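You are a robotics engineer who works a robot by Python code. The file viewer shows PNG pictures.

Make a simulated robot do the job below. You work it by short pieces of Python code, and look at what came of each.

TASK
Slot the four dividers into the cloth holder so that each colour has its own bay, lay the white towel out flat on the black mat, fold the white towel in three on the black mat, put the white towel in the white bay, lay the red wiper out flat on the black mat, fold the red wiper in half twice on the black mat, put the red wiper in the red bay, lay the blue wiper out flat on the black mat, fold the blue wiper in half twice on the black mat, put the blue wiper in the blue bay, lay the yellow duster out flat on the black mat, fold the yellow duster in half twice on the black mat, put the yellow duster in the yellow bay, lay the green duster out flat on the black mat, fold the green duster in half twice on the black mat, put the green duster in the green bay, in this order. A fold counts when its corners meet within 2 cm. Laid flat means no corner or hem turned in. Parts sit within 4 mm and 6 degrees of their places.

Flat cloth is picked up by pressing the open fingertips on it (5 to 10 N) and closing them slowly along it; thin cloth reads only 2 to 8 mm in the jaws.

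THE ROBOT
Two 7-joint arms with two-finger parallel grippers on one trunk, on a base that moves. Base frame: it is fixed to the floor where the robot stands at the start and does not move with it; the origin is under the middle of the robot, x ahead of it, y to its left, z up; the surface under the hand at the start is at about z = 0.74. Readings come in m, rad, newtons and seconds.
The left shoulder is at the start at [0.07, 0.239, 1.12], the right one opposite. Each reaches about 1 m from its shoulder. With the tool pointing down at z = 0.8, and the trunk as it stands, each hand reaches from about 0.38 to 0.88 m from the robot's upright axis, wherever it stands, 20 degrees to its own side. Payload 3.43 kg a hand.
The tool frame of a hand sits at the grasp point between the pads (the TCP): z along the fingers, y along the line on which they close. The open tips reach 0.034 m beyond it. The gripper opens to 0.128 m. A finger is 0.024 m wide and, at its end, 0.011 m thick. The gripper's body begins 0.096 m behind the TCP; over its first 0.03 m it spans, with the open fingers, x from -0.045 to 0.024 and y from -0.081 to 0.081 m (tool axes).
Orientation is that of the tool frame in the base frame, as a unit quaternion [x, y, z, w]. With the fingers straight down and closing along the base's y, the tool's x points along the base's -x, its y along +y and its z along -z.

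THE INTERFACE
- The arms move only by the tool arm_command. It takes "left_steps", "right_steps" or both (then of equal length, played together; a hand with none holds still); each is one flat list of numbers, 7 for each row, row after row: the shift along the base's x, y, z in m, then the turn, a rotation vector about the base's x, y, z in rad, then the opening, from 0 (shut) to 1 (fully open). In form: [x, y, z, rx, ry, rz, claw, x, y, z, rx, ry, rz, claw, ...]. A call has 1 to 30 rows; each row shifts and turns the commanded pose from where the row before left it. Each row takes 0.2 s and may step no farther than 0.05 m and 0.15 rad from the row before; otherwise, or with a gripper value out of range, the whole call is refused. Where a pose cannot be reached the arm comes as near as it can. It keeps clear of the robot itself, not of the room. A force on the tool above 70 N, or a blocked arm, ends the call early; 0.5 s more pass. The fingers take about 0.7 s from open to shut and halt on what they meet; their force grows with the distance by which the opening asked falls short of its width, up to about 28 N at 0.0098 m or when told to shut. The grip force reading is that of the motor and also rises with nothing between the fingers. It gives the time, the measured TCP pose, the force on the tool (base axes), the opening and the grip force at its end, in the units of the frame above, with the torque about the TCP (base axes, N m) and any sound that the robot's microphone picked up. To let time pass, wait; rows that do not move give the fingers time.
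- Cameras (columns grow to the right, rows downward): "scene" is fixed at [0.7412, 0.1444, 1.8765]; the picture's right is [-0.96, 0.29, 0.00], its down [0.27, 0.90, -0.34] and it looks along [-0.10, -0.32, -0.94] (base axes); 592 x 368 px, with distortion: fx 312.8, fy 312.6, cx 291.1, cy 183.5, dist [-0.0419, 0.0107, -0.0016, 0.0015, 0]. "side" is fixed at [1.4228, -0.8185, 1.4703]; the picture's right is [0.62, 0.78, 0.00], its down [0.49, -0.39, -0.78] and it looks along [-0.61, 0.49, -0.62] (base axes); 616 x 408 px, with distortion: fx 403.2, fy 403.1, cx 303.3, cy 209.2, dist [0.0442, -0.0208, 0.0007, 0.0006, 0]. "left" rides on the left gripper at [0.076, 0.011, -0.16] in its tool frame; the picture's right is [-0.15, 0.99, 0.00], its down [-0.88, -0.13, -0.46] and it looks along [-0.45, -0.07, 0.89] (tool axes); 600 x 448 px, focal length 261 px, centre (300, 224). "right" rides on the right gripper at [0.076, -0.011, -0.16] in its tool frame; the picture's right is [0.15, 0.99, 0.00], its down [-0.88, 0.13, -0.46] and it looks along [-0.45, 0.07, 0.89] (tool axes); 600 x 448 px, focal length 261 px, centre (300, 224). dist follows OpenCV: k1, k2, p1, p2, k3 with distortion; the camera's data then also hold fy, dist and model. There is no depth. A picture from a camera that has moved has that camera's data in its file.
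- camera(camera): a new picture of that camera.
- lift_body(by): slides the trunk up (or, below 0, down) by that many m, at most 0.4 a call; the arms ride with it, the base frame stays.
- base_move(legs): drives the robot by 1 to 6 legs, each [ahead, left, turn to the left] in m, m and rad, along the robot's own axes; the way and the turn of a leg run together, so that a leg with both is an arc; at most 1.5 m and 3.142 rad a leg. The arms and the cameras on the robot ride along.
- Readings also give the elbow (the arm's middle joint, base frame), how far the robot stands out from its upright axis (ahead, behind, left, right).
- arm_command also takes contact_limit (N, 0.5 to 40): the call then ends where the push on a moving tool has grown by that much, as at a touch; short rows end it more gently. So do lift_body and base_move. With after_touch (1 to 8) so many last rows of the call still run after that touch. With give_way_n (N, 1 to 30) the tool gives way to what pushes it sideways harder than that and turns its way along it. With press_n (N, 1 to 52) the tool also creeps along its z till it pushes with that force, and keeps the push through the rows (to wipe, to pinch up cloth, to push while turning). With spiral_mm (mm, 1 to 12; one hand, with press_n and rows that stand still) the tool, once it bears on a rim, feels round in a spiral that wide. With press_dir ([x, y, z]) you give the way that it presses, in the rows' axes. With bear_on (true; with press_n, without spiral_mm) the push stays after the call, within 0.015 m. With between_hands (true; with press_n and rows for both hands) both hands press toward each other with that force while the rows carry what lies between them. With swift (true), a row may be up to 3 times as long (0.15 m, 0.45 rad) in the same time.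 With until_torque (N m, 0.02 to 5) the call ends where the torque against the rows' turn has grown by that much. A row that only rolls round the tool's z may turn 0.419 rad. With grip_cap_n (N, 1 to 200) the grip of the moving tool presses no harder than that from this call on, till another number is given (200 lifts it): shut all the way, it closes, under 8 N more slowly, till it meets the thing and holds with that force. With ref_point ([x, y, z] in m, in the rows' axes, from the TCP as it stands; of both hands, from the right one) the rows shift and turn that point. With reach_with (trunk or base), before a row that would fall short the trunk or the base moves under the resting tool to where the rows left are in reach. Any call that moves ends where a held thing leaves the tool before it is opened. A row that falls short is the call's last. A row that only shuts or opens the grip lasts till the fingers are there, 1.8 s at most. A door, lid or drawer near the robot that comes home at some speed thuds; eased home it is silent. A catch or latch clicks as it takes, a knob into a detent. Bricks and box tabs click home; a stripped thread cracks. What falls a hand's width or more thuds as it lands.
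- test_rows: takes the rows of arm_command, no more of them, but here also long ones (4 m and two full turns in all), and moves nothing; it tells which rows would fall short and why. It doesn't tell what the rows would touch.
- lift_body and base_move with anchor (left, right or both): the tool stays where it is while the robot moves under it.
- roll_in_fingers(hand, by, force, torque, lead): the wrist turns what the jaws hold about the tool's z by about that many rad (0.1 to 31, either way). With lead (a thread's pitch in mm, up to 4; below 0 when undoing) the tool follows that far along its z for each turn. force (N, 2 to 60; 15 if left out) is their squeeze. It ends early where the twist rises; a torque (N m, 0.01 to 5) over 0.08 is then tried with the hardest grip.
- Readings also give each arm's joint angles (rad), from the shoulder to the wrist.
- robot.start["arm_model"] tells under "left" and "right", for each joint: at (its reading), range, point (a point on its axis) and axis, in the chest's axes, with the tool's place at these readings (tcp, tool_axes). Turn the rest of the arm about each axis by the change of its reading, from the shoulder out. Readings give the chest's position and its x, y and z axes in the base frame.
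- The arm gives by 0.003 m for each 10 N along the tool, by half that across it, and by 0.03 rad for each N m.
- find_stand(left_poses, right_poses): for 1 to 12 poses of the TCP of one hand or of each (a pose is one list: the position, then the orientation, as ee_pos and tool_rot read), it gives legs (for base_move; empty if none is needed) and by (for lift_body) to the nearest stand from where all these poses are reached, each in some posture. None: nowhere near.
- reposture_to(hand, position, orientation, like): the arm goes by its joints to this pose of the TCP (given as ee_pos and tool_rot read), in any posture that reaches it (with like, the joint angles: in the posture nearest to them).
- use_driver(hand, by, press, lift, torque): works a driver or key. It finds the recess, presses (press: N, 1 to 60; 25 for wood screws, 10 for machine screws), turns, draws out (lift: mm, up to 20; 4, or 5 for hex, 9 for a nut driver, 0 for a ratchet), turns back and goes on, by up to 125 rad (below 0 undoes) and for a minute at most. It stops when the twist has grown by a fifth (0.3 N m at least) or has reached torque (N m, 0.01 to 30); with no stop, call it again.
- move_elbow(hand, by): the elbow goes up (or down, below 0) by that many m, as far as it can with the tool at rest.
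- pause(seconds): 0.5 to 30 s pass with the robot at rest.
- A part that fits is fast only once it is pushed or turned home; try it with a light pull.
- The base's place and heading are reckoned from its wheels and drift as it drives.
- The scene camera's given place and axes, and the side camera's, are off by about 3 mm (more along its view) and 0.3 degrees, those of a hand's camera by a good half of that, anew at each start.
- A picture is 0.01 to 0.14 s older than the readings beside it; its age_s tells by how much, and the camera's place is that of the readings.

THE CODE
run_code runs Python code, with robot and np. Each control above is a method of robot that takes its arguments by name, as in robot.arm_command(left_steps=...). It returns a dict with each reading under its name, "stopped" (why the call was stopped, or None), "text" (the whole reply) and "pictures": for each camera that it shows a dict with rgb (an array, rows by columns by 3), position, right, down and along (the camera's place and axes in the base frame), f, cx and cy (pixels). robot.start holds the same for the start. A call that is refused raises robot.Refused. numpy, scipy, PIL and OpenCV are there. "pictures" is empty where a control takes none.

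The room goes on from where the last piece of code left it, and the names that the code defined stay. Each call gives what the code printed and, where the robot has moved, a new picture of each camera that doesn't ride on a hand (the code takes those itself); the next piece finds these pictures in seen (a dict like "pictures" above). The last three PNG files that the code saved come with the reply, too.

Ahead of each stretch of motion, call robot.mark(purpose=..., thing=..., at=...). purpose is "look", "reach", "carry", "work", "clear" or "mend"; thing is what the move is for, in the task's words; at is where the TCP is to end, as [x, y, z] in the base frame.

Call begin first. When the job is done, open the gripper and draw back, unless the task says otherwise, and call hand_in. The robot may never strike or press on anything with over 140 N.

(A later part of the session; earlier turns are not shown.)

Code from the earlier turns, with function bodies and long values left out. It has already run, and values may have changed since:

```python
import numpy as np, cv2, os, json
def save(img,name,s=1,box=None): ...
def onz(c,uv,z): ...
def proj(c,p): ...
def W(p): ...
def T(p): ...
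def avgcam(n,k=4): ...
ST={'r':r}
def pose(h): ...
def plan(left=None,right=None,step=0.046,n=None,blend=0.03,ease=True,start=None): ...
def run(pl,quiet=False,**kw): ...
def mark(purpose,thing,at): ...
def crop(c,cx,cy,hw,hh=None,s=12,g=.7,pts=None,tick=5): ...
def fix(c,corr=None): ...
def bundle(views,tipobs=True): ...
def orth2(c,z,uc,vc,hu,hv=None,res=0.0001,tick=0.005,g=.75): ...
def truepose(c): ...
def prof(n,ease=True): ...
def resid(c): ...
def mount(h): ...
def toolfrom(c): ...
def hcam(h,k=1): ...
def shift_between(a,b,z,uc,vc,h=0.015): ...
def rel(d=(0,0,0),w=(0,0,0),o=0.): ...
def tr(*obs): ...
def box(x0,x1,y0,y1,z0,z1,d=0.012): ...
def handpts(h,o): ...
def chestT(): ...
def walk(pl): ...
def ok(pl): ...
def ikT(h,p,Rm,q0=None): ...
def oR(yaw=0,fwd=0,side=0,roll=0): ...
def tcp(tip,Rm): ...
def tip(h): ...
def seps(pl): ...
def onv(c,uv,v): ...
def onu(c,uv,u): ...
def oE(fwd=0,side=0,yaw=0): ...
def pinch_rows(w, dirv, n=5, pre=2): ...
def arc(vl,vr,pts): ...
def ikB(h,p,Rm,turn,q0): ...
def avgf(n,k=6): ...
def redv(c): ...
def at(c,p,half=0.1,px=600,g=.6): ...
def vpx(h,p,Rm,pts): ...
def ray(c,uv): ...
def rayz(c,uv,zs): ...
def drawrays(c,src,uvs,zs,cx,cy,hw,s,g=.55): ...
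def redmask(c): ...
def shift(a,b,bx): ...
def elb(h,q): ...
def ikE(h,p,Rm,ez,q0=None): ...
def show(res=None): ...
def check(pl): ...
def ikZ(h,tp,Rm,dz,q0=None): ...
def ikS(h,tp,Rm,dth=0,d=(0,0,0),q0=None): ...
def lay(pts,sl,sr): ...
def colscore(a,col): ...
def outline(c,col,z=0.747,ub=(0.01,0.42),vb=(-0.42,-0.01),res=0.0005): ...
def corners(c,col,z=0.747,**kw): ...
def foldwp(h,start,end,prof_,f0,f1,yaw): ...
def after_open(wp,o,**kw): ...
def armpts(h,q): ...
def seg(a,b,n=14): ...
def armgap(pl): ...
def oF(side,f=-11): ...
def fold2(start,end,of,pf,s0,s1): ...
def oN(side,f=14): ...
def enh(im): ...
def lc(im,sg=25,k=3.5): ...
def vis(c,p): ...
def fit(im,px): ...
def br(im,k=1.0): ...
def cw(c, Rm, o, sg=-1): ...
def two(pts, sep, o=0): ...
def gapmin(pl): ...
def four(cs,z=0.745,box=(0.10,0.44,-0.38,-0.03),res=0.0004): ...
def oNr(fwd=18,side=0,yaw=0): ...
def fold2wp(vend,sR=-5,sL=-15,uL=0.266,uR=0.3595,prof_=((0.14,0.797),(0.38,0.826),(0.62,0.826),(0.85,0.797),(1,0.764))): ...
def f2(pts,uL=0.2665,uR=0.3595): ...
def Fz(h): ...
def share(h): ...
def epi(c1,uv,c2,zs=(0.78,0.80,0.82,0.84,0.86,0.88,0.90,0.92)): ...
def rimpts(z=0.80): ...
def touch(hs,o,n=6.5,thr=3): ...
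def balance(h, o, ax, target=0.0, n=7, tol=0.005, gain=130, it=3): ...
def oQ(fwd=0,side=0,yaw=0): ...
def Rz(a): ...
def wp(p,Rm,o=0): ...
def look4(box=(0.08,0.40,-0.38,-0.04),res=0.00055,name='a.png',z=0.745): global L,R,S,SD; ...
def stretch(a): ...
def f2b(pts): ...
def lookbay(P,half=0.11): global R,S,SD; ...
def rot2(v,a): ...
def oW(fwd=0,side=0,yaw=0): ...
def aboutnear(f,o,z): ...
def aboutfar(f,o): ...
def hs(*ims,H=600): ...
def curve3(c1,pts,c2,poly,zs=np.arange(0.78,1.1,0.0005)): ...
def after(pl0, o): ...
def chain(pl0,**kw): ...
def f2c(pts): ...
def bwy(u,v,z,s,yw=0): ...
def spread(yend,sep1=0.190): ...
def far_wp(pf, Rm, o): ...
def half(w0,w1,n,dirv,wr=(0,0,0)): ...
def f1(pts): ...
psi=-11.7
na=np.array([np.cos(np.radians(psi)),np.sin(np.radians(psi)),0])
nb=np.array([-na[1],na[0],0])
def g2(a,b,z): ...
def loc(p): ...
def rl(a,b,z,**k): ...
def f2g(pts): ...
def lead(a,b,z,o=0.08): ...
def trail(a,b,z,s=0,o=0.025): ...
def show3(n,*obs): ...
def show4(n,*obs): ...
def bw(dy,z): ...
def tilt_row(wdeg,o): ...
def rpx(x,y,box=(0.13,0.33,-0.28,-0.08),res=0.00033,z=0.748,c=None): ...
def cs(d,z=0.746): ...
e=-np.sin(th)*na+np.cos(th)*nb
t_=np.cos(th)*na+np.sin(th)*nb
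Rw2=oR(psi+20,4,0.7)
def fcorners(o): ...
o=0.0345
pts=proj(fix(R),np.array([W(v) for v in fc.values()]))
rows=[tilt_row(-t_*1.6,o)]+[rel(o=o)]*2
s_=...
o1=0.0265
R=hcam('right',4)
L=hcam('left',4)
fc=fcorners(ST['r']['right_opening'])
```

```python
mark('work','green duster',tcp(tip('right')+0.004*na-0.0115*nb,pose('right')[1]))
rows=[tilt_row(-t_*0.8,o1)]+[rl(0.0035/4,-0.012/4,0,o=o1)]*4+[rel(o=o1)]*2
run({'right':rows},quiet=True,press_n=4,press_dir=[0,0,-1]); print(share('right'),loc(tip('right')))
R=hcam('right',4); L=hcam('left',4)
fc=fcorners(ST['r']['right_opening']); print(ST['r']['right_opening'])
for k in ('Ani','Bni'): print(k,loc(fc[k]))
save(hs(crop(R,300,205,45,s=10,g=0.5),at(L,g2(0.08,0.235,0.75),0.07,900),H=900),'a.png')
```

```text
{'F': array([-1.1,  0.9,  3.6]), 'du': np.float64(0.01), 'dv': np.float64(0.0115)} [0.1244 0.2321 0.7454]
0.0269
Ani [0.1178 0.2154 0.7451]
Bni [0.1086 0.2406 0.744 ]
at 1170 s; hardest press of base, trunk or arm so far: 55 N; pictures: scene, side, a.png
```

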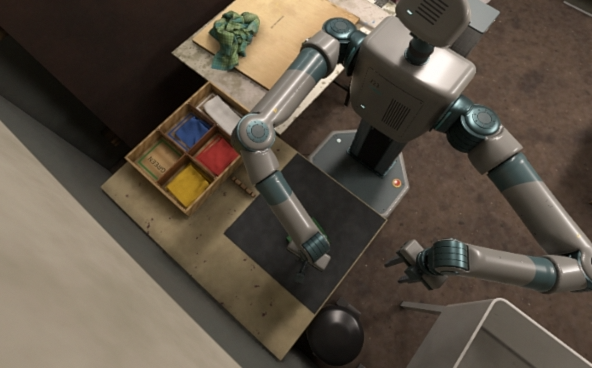

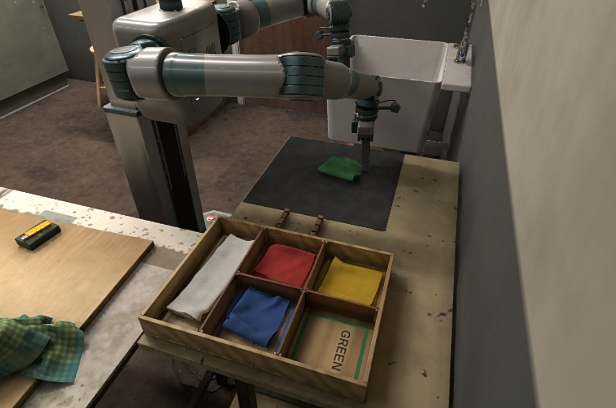

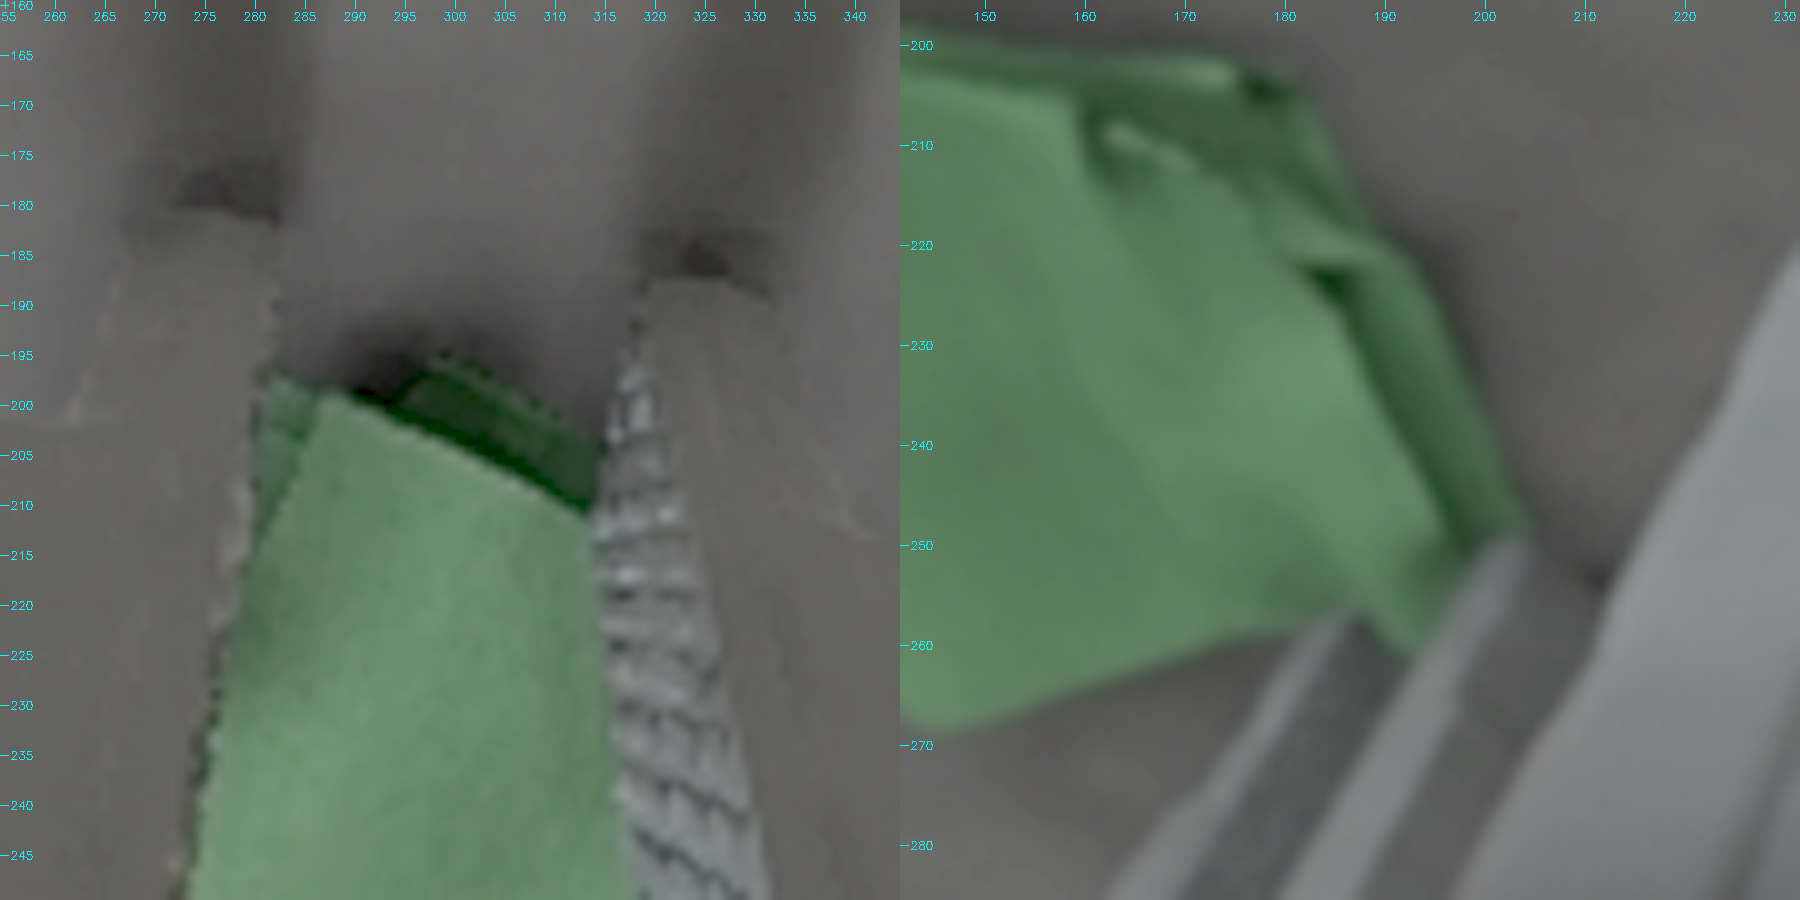

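```python
cs(dict(C1=(281.5,196.5),C2=(298.5,194),E2=(314,204.5),C4=(287,198.5),E4=(313,211)),0.7455)
look4((0.13,0.33,-0.28,-0.08),0.00033,'a.png',0.746)
```

```text
C1 [0.118  0.2451 0.7455]
C2 [0.1261 0.2341 0.7455]
E2 [0.1241 0.2188 0.7455]
C4 [0.1185 0.2405 0.7455]
E4 [0.1188 0.2167 0.7455]
{'C1C2': 13.7, 'C1E2': 27.0, 'C1C4': 4.6, 'C1E4': 28.4, 'C2E2': 15.4, 'C2C4': 9.9, 'C2E4': 18.9, 'E2C4': 22.4, 'E2E4': 5.7, 'C4E4': 23.8}
at 1170 s; hardest press of base, trunk or arm so far: 55 N; pictures: a.png
```

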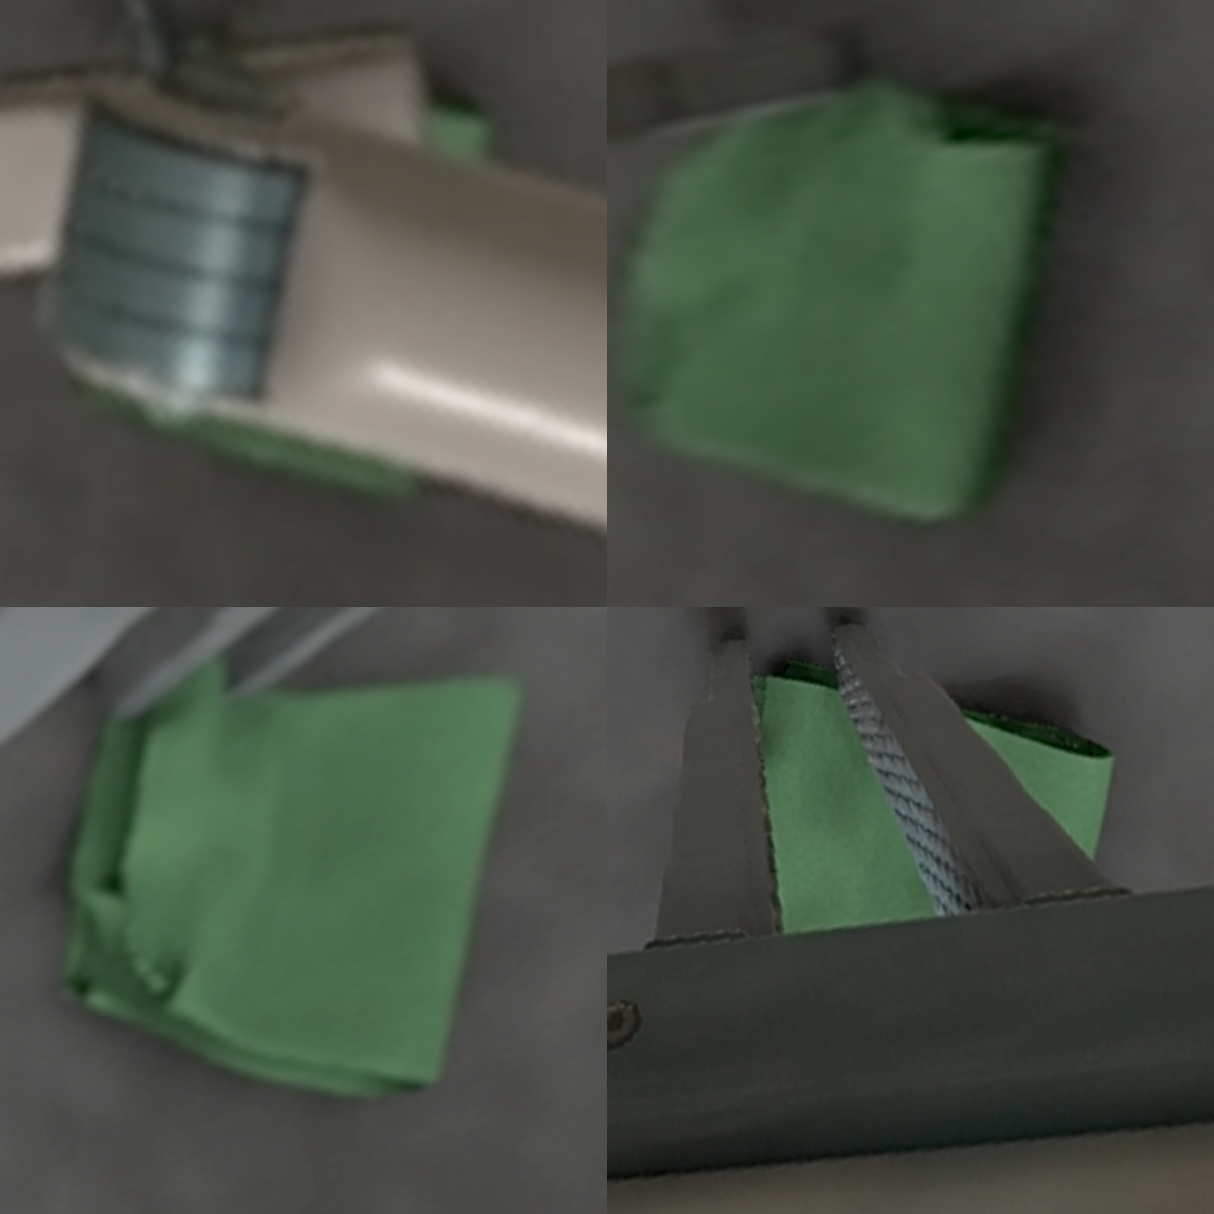

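```python
o=0.031
Rw3=oR(psi+26,4,-0.5); th=np.radians(26); e=-np.sin(th)*na+np.cos(th)*nb; t_=np.cos(th)*na+np.sin(th)*nb
c0=g2(0.1215,0.2155,0.7545)+0.012*t_+e*o/2
wr=[wp(tip('right')+[0,0,0.007],pose('right')[1],0.029),wp(c0,Rw3,o)]
pl=plan(right=wr,n=4,blend=0.003); print(ok(pl))
mark('reach','green duster',wr[-1][0])
r=run(pl,quiet=True); print(r['stopped'],loc(tip('right')),share('right')['F'])
R=hcam('right',4); L=hcam('left',4)
fc=fcorners(ST['r']['right_opening'])
for k in ('Ani','Ano','Bni','Bno'): print(k,loc(fc[k]))
pts=proj(fix(R),np.array([W(v) for v in fc.values()]))
save(hs(crop(R,300,205,45,s=10,g=0.5,pts=pts),at(L,g2(0.08,0.235,0.75),0.07,900),H=900),'a.png')
```

```text
hands apart (0.128, 1) max u {'left': 0.209, 'right': 0.4} body z {'left': 0.998, 'right': 0.868} finger z {'left': 0.876, 'right': 0.743}
 | right elbow z>=1.14 margin (0.37, 2) q [ 1.67 -0.   -1.97  1.38 -1.46  1.18  1.1 ]
rows 4 | every row is in reach
True
None [0.1242 0.2343 0.7529] [ 0.4  1.1 -0.3]
Ani [0.1199 0.2157 0.7524]
Ano [0.1248 0.2058 0.7526]
Bni [0.1069 0.2423 0.7518]
Bno [0.1021 0.2522 0.7516]
at 1171 s; hardest press of base, trunk or arm so far: 55 N; pictures: scene, side, a.png
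```

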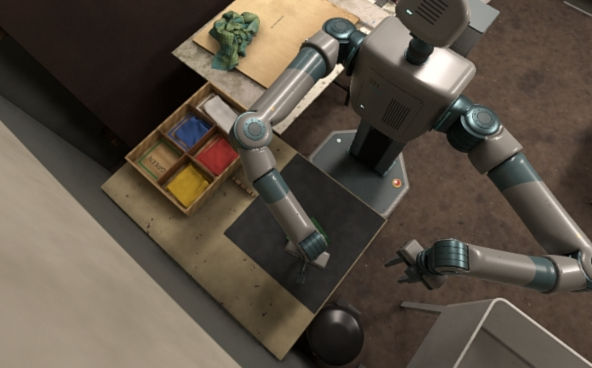

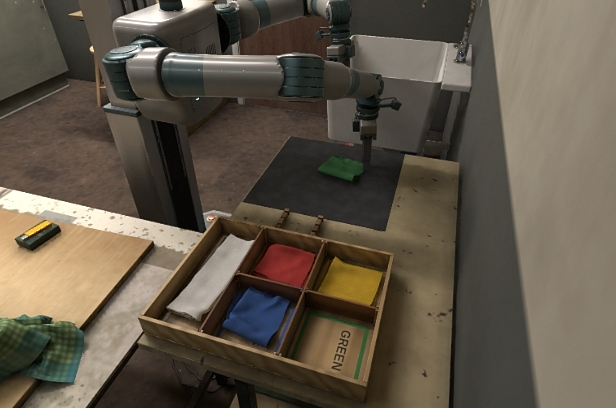

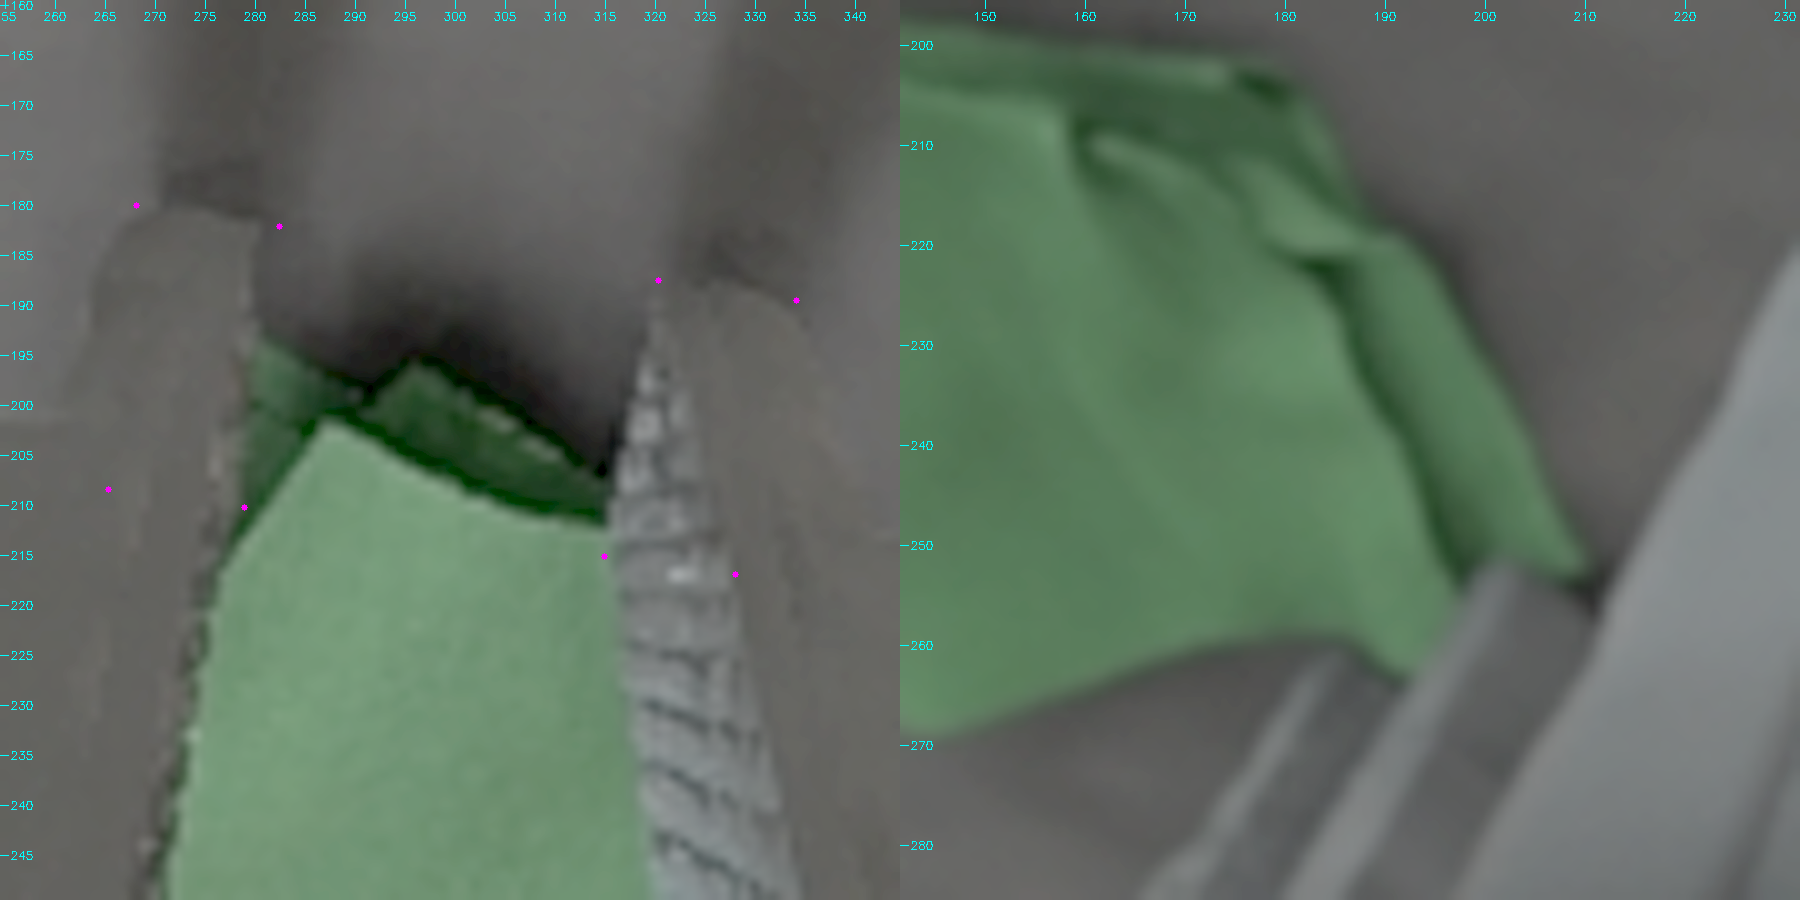

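```python
for z in (0.745,0.751): cs(dict(C2=(296.5,195),E2=(315,207),C4=(287,201),E4=(305,209.5),E4b=(315,212),E1=(281,193.5),E3=(280,199.5)),z)
for z in (0.7427,0.745): print(loc(T(onz(fix(L),np.array((210.5,252.5)),z))))
SD=avgcam('side',10)
save(hs(at(SD,g2(0.06,0.2,0.755),0.085,900),at(R,g2(0.10,0.19,0.75),0.07,900,g=0.5),H=850),'a.png')
```

```text
C2 [0.1239 0.2365 0.745 ]
E2 [0.1239 0.2177 0.745 ]
C4 [0.1152 0.2401 0.745 ]
E4 [0.1174 0.2234 0.745 ]
E4b [0.1203 0.2151 0.745 ]
E1 [0.1178 0.2477 0.745 ]
E3 [0.113  0.2456 0.745 ]
{'C2E2': 18.8, 'C2C4': 9.4, 'C2E4': 14.6, 'C2E4b': 21.7, 'C2E1': 12.8, 'C2E3': 14.2, 'E2C4': 24.0, 'E2E4': 8.6, 'E2E4b': 4.4, 'E2E1': 30.6, 'E2E3': 30.0, 'C4E4': 16.8, 'C4E4b': 25.5, 'C4E1': 8.0, 'C4E3': 5.9, 'E4E4b': 8.8, 'E4E1': 24.3, 'E4E3': 22.6, 'E4bE1': 32.7, 'E4bE3': 31.4, 'E1E3': 5.2}
C2 [0.1253 0.2376 0.751 ]
E2 [0.1254 0.2194 0.751 ]
C4 [0.1169 0.2411 0.751 ]
E4 [0.119  0.2249 0.751 ]
E4b [0.1218 0.2168 0.751 ]
E1 [0.1195 0.2485 0.751 ]
E3 [0.1148 0.2465 0.751 ]
{'C2E2': 18.2, 'C2C4': 9.1, 'C2E4': 14.2, 'C2E4b': 21.1, 'C2E1': 12.3, 'C2E3': 13.8, 'E2C4': 23.3, 'E2E4': 8.4, 'E2E4b': 4.4, 'E2E1': 29.7, 'E2E3': 29.1, 'C4E4': 16.3, 'C4E4b': 24.8, 'C4E1': 7.8, 'C4E3': 5.8, 'E4E4b': 8.6, 'E4E1': 23.6, 'E4E3': 22.0, 'E4bE1': 31.8, 'E4bE3': 30.5, 'E1E3': 5.1}
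[0.1141 0.2596 0.7427]
[0.112  0.2611 0.745 ]
at 1171 s; hardest press of base, trunk or arm so far: 55 N; pictures: a.png
```

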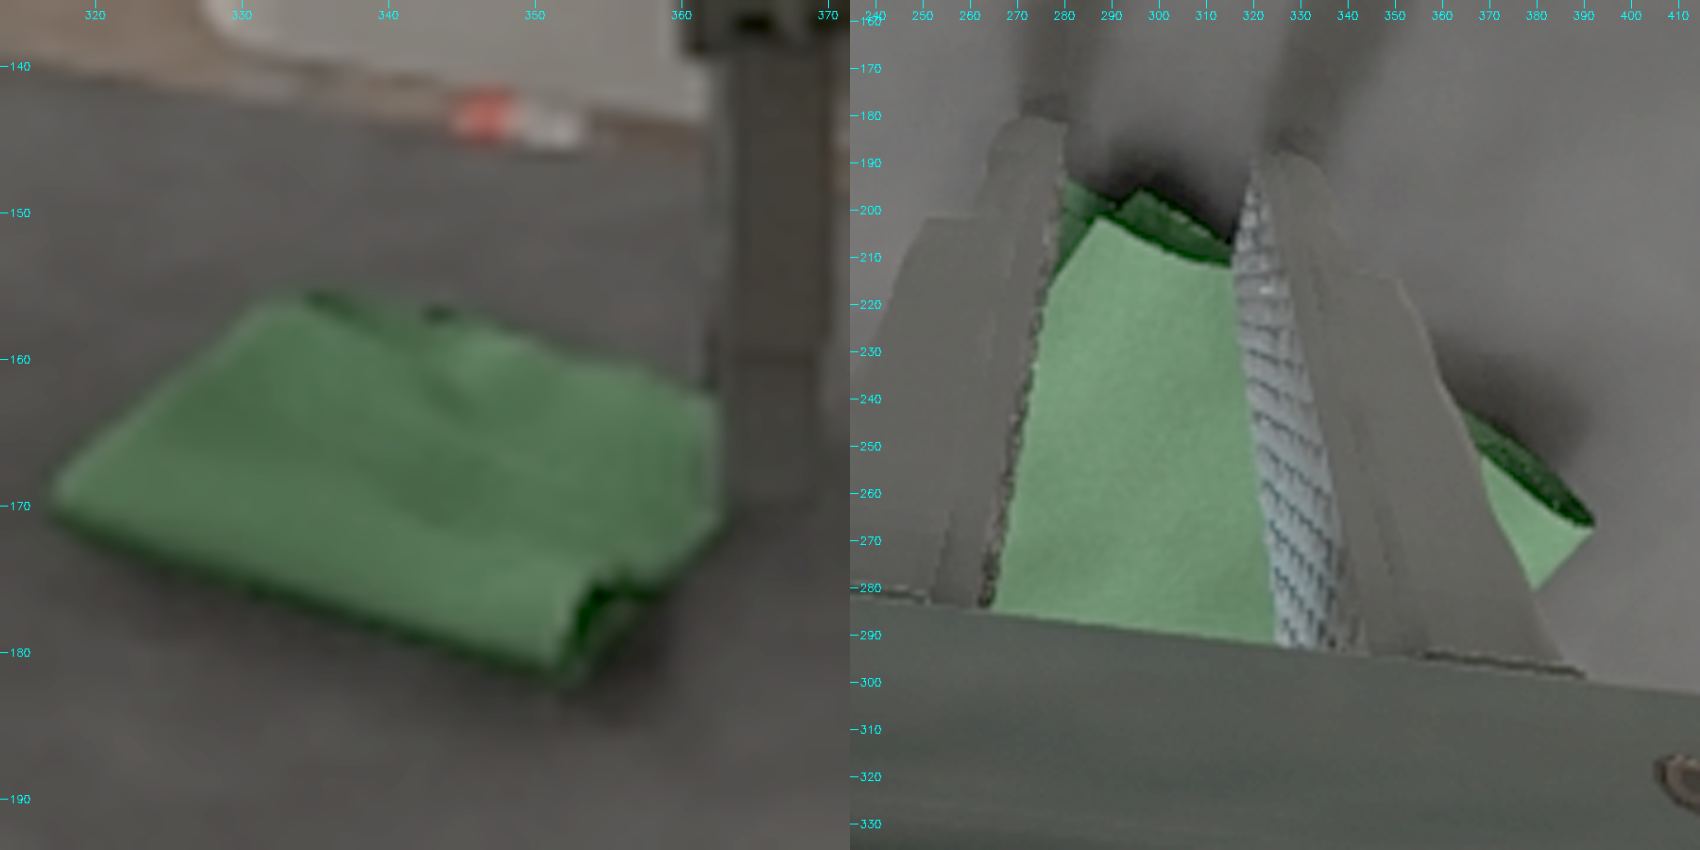

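```python
o=0.0315; Rq=pose('right')[1]
def Aat(a,b,z,o=o): return wp(g2(a,b,z+0.0004)+0.012*t_+e*o/2,Rq,o)
wr=[Aat(0.1238,0.2200,0.7535),Aat(0.1238,0.2250,0.7475),Aat(0.1190,0.2250,0.7470)]
pl=plan(right=wr,n=6,blend=0.0015,ease=False)
mark('work','green duster',wr[-1][0])
r=run(pl,quiet=True); print(r['stopped'],loc(tip('right')),share('right')['F'])
def shot(name='a.png'):
    global R,L,fc
    R=hcam('right',4); L=hcam('left',4)
    fc=fcorners(ST['r']['right_opening']); print('open',ST['r']['right_opening'])
    for k in ('Ani','Bni'): print(k,loc(fc[k]))
    pts=proj(fix(R),np.array([W(v) for v in fc.values()]))
    save(hs(crop(R,298,205,35,s=13,g=0.5,pts=pts),at(L,g2(0.08,0.235,0.75),0.07,900),H=900),name)
shot()
```

```text
None [0.1245 0.2438 0.7491] [ 1.1 -0.6  0.2]
open 0.0313
Ani [0.1206 0.2245 0.7485]
Bni [0.1068 0.2526 0.748 ]
at 1173 s; hardest press of base, trunk or arm so far: 55 N; pictures: scene, side, a.png
```

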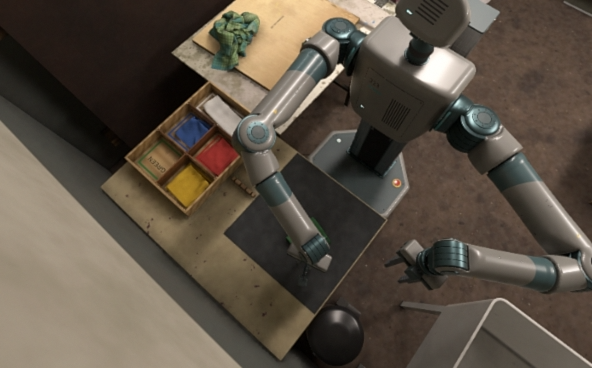

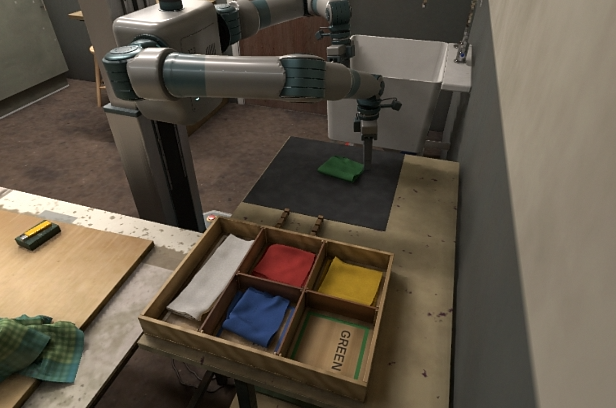

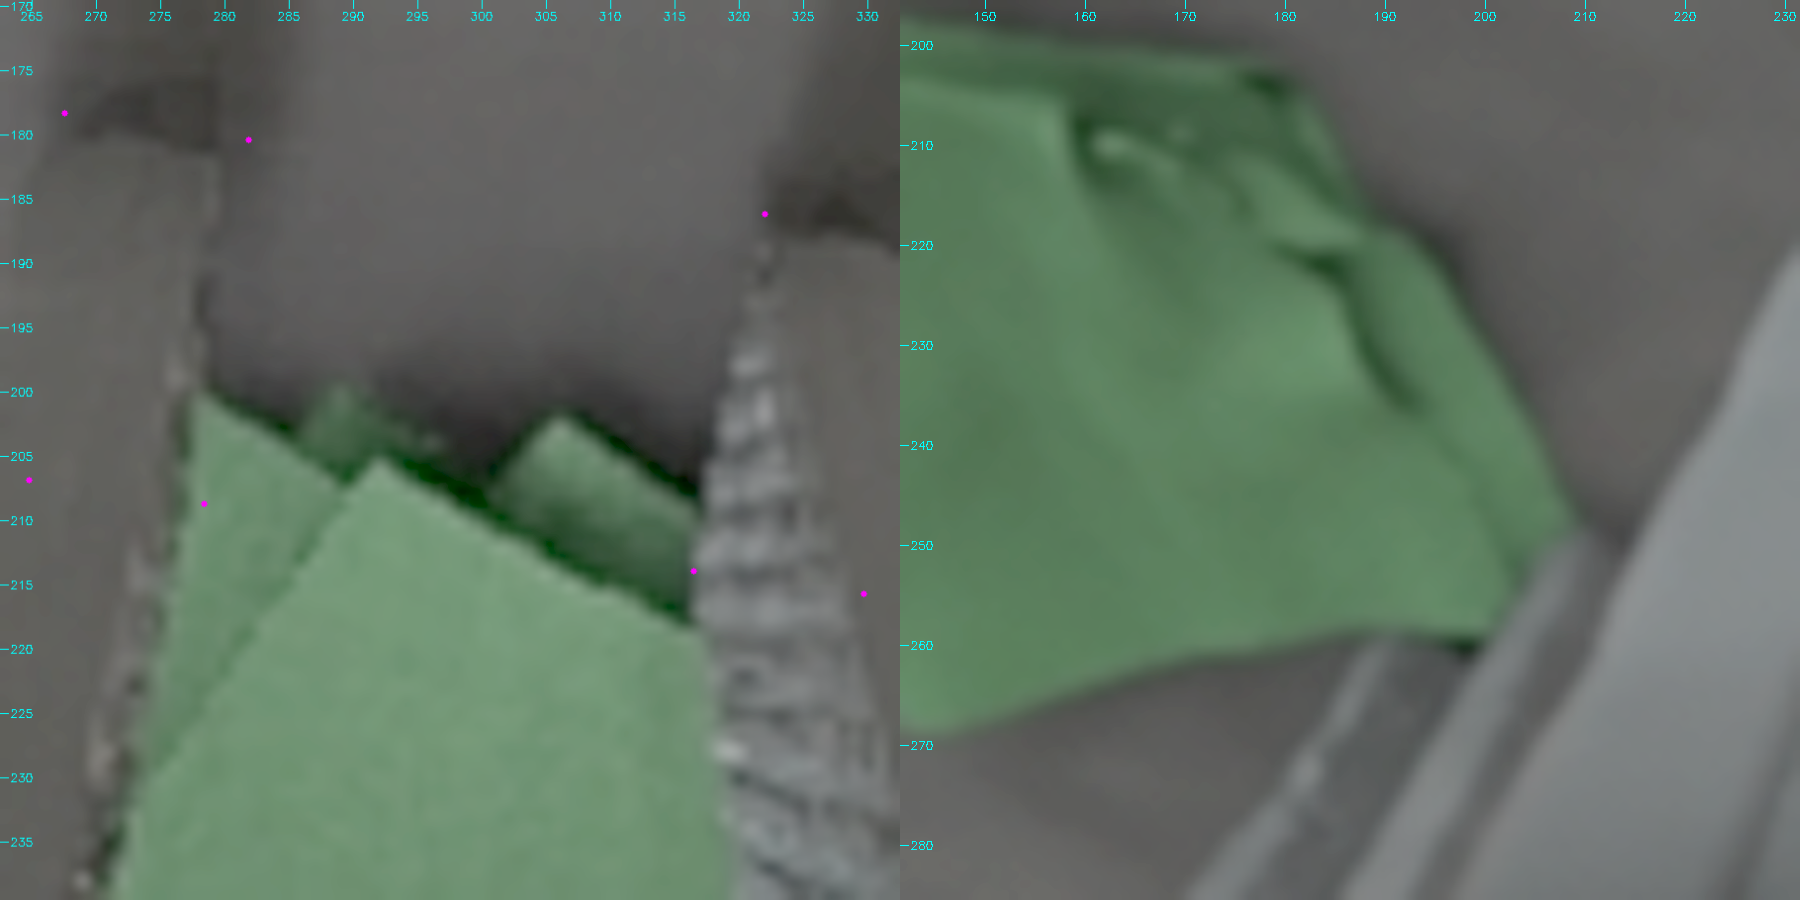

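```python
run({'right':[rl(-0.0018,0,-0.002,o=o)]},quiet=True)
touch(['right'],o,n=6,thr=3.5)
s_=share('right')
if abs(s_['dv']-0.0)>0.009:
    run({'right':[tilt_row(t_*0.9*np.sign(s_['dv']),o)]+[rel(o=o)]*2},quiet=True,press_n=6,press_dir=[0,0,-1]); print(share('right'))
shot()
```

```text
right {'F': array([-0.3, -1.1,  9. ]), 'du': np.float64(-0.0145), 'dv': np.float64(-0.0016)} [ 0.3102 -0.1297  0.745 ]
open 0.0313
Ani [0.1168 0.2246 0.7444]
Bni [0.1031 0.2527 0.7439]
at 1174 s; hardest press of base, trunk or arm so far: 55 N; pictures: scene, side, a.png
```

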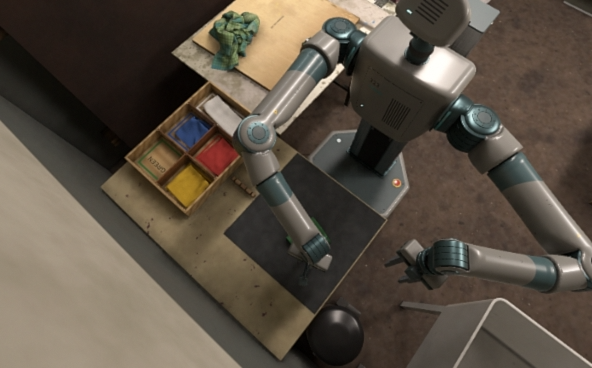

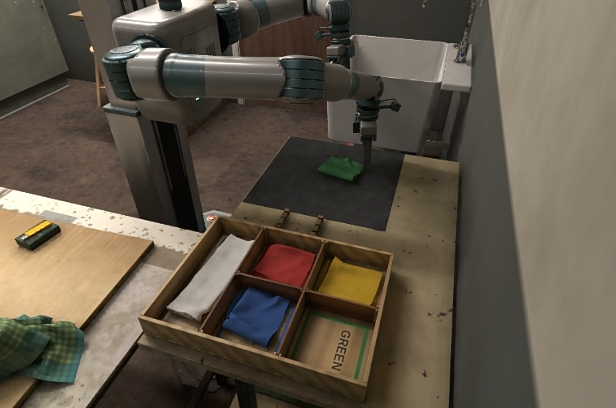

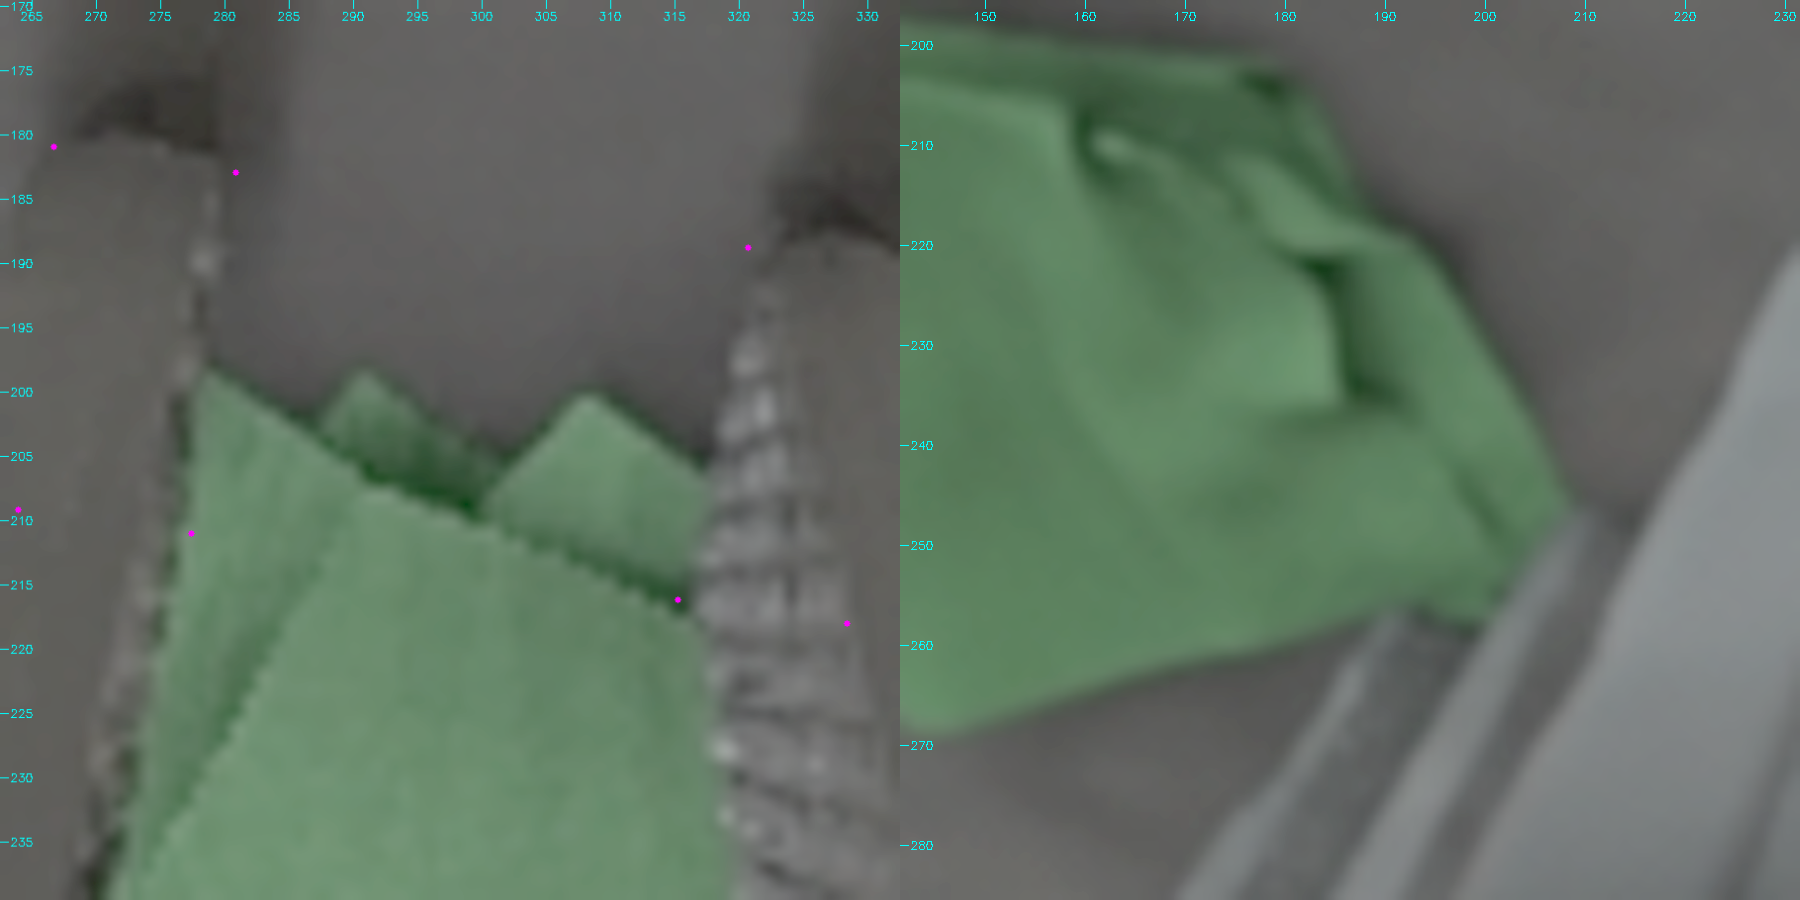

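```python
from scipy.spatial.transform import Rotation as Rot
A0,B0=np.array([0.1168,0.2246]),np.array([0.1031,0.2527]); A1,B1=np.array([0.115,0.2440]),np.array([0.1068,0.2535])
Rq0=pose('right')[1]
def state(s):
    A=A0+(A1-A0)*s; B=B0+(B1-B0)*s; d=B-A; oo=np.linalg.norm(d); yw=np.arctan2(-d[0],d[1])
    tt=np.array([np.cos(yw),np.sin(yw)]); c=(A+B)/2+0.012*tt-0.034*np.sin(np.radians(4))*tt
    return c,yw,oo
def seg(s0,s1,n):
    ss=np.linspace(s0,s1,n+1); rows=[]
    for a,b in zip(ss[:-1],ss[1:]):
        c0,y0,_=state(a); c1,y1,oo=state(b); d=c1-c0
        rows.append(rl(d[0],d[1],0,w=(0,0,np.degrees(y1-y0)),o=oo+0.001))
    return rows+[rel(o=oo+0.001)]*2
mark('work','green duster',tcp(g2(0.119,0.256,0.745),Rq0))
run({'right':seg(0,0.5,3)},quiet=True,press_n=6,press_dir=[0,0,-1]); print(share('right'))
shot()
```

```text
{'F': array([-0.8, -1.9,  5.1]), 'du': np.float64(-0.0143), 'dv': np.float64(-0.0066)}
open 0.0206
Ani [0.1158 0.2343 0.7447]
Bni [0.1054 0.252  0.7444]
at 1175 s; hardest press of base, trunk or arm so far: 55 N; pictures: scene, side, a.png
```

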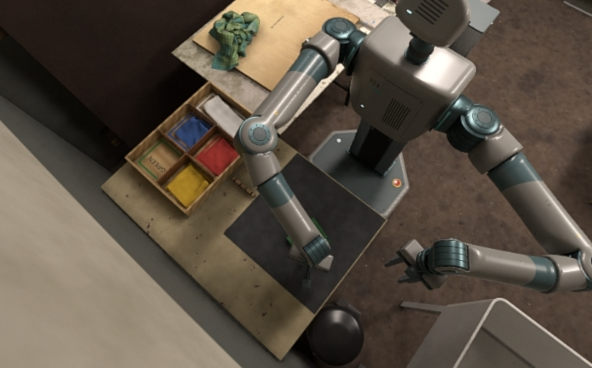

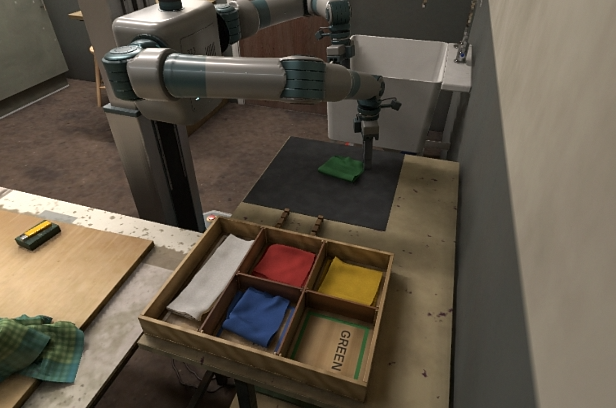

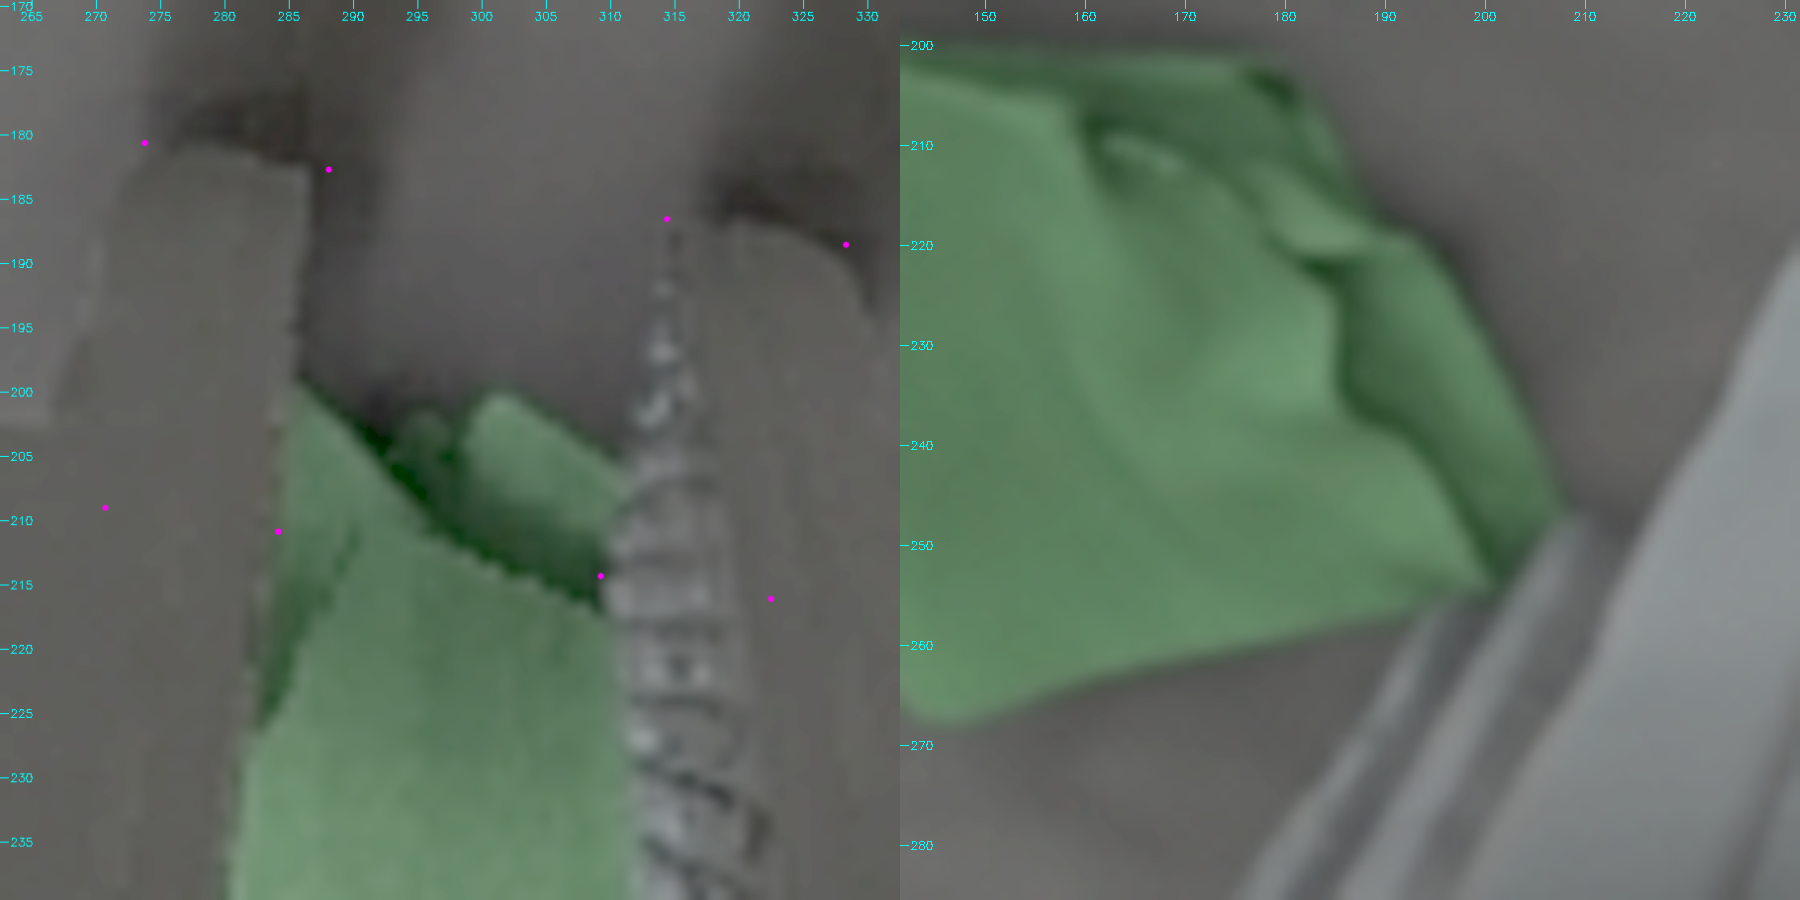

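```python
cs(dict(C1=(295.5,201),C2=(301.5,199.7),C4=(292,208)),0.7455)
run({'right':seg(0.5,1,3)},quiet=True,press_n=6,press_dir=[0,0,-1]); print(share('right'))
shot(); SD=avgcam('side',10); save(hs(at(SD,g2(0.06,0.2,0.755),0.085,900),at(L,g2(0.06,0.2,0.75),0.09,900),H=800),'b.png')
```

```text
C1 [0.118  0.2504 0.7455]
C2 [0.1218 0.2473 0.7455]
C4 [0.1116 0.2489 0.7455]
{'C1C2': 4.9, 'C1C4': 6.6, 'C2C4': 10.3}
{'F': array([-1.9, -2.7,  6.2]), 'du': np.float64(-0.0051), 'dv': np.float64(-0.0058)}
open 0.0114
Ani [0.1158 0.244  0.7446]
Bni [0.1084 0.2526 0.7443]
at 1177 s; hardest press of base, trunk or arm so far: 55 N; pictures: scene, side, a.png, b.png
```

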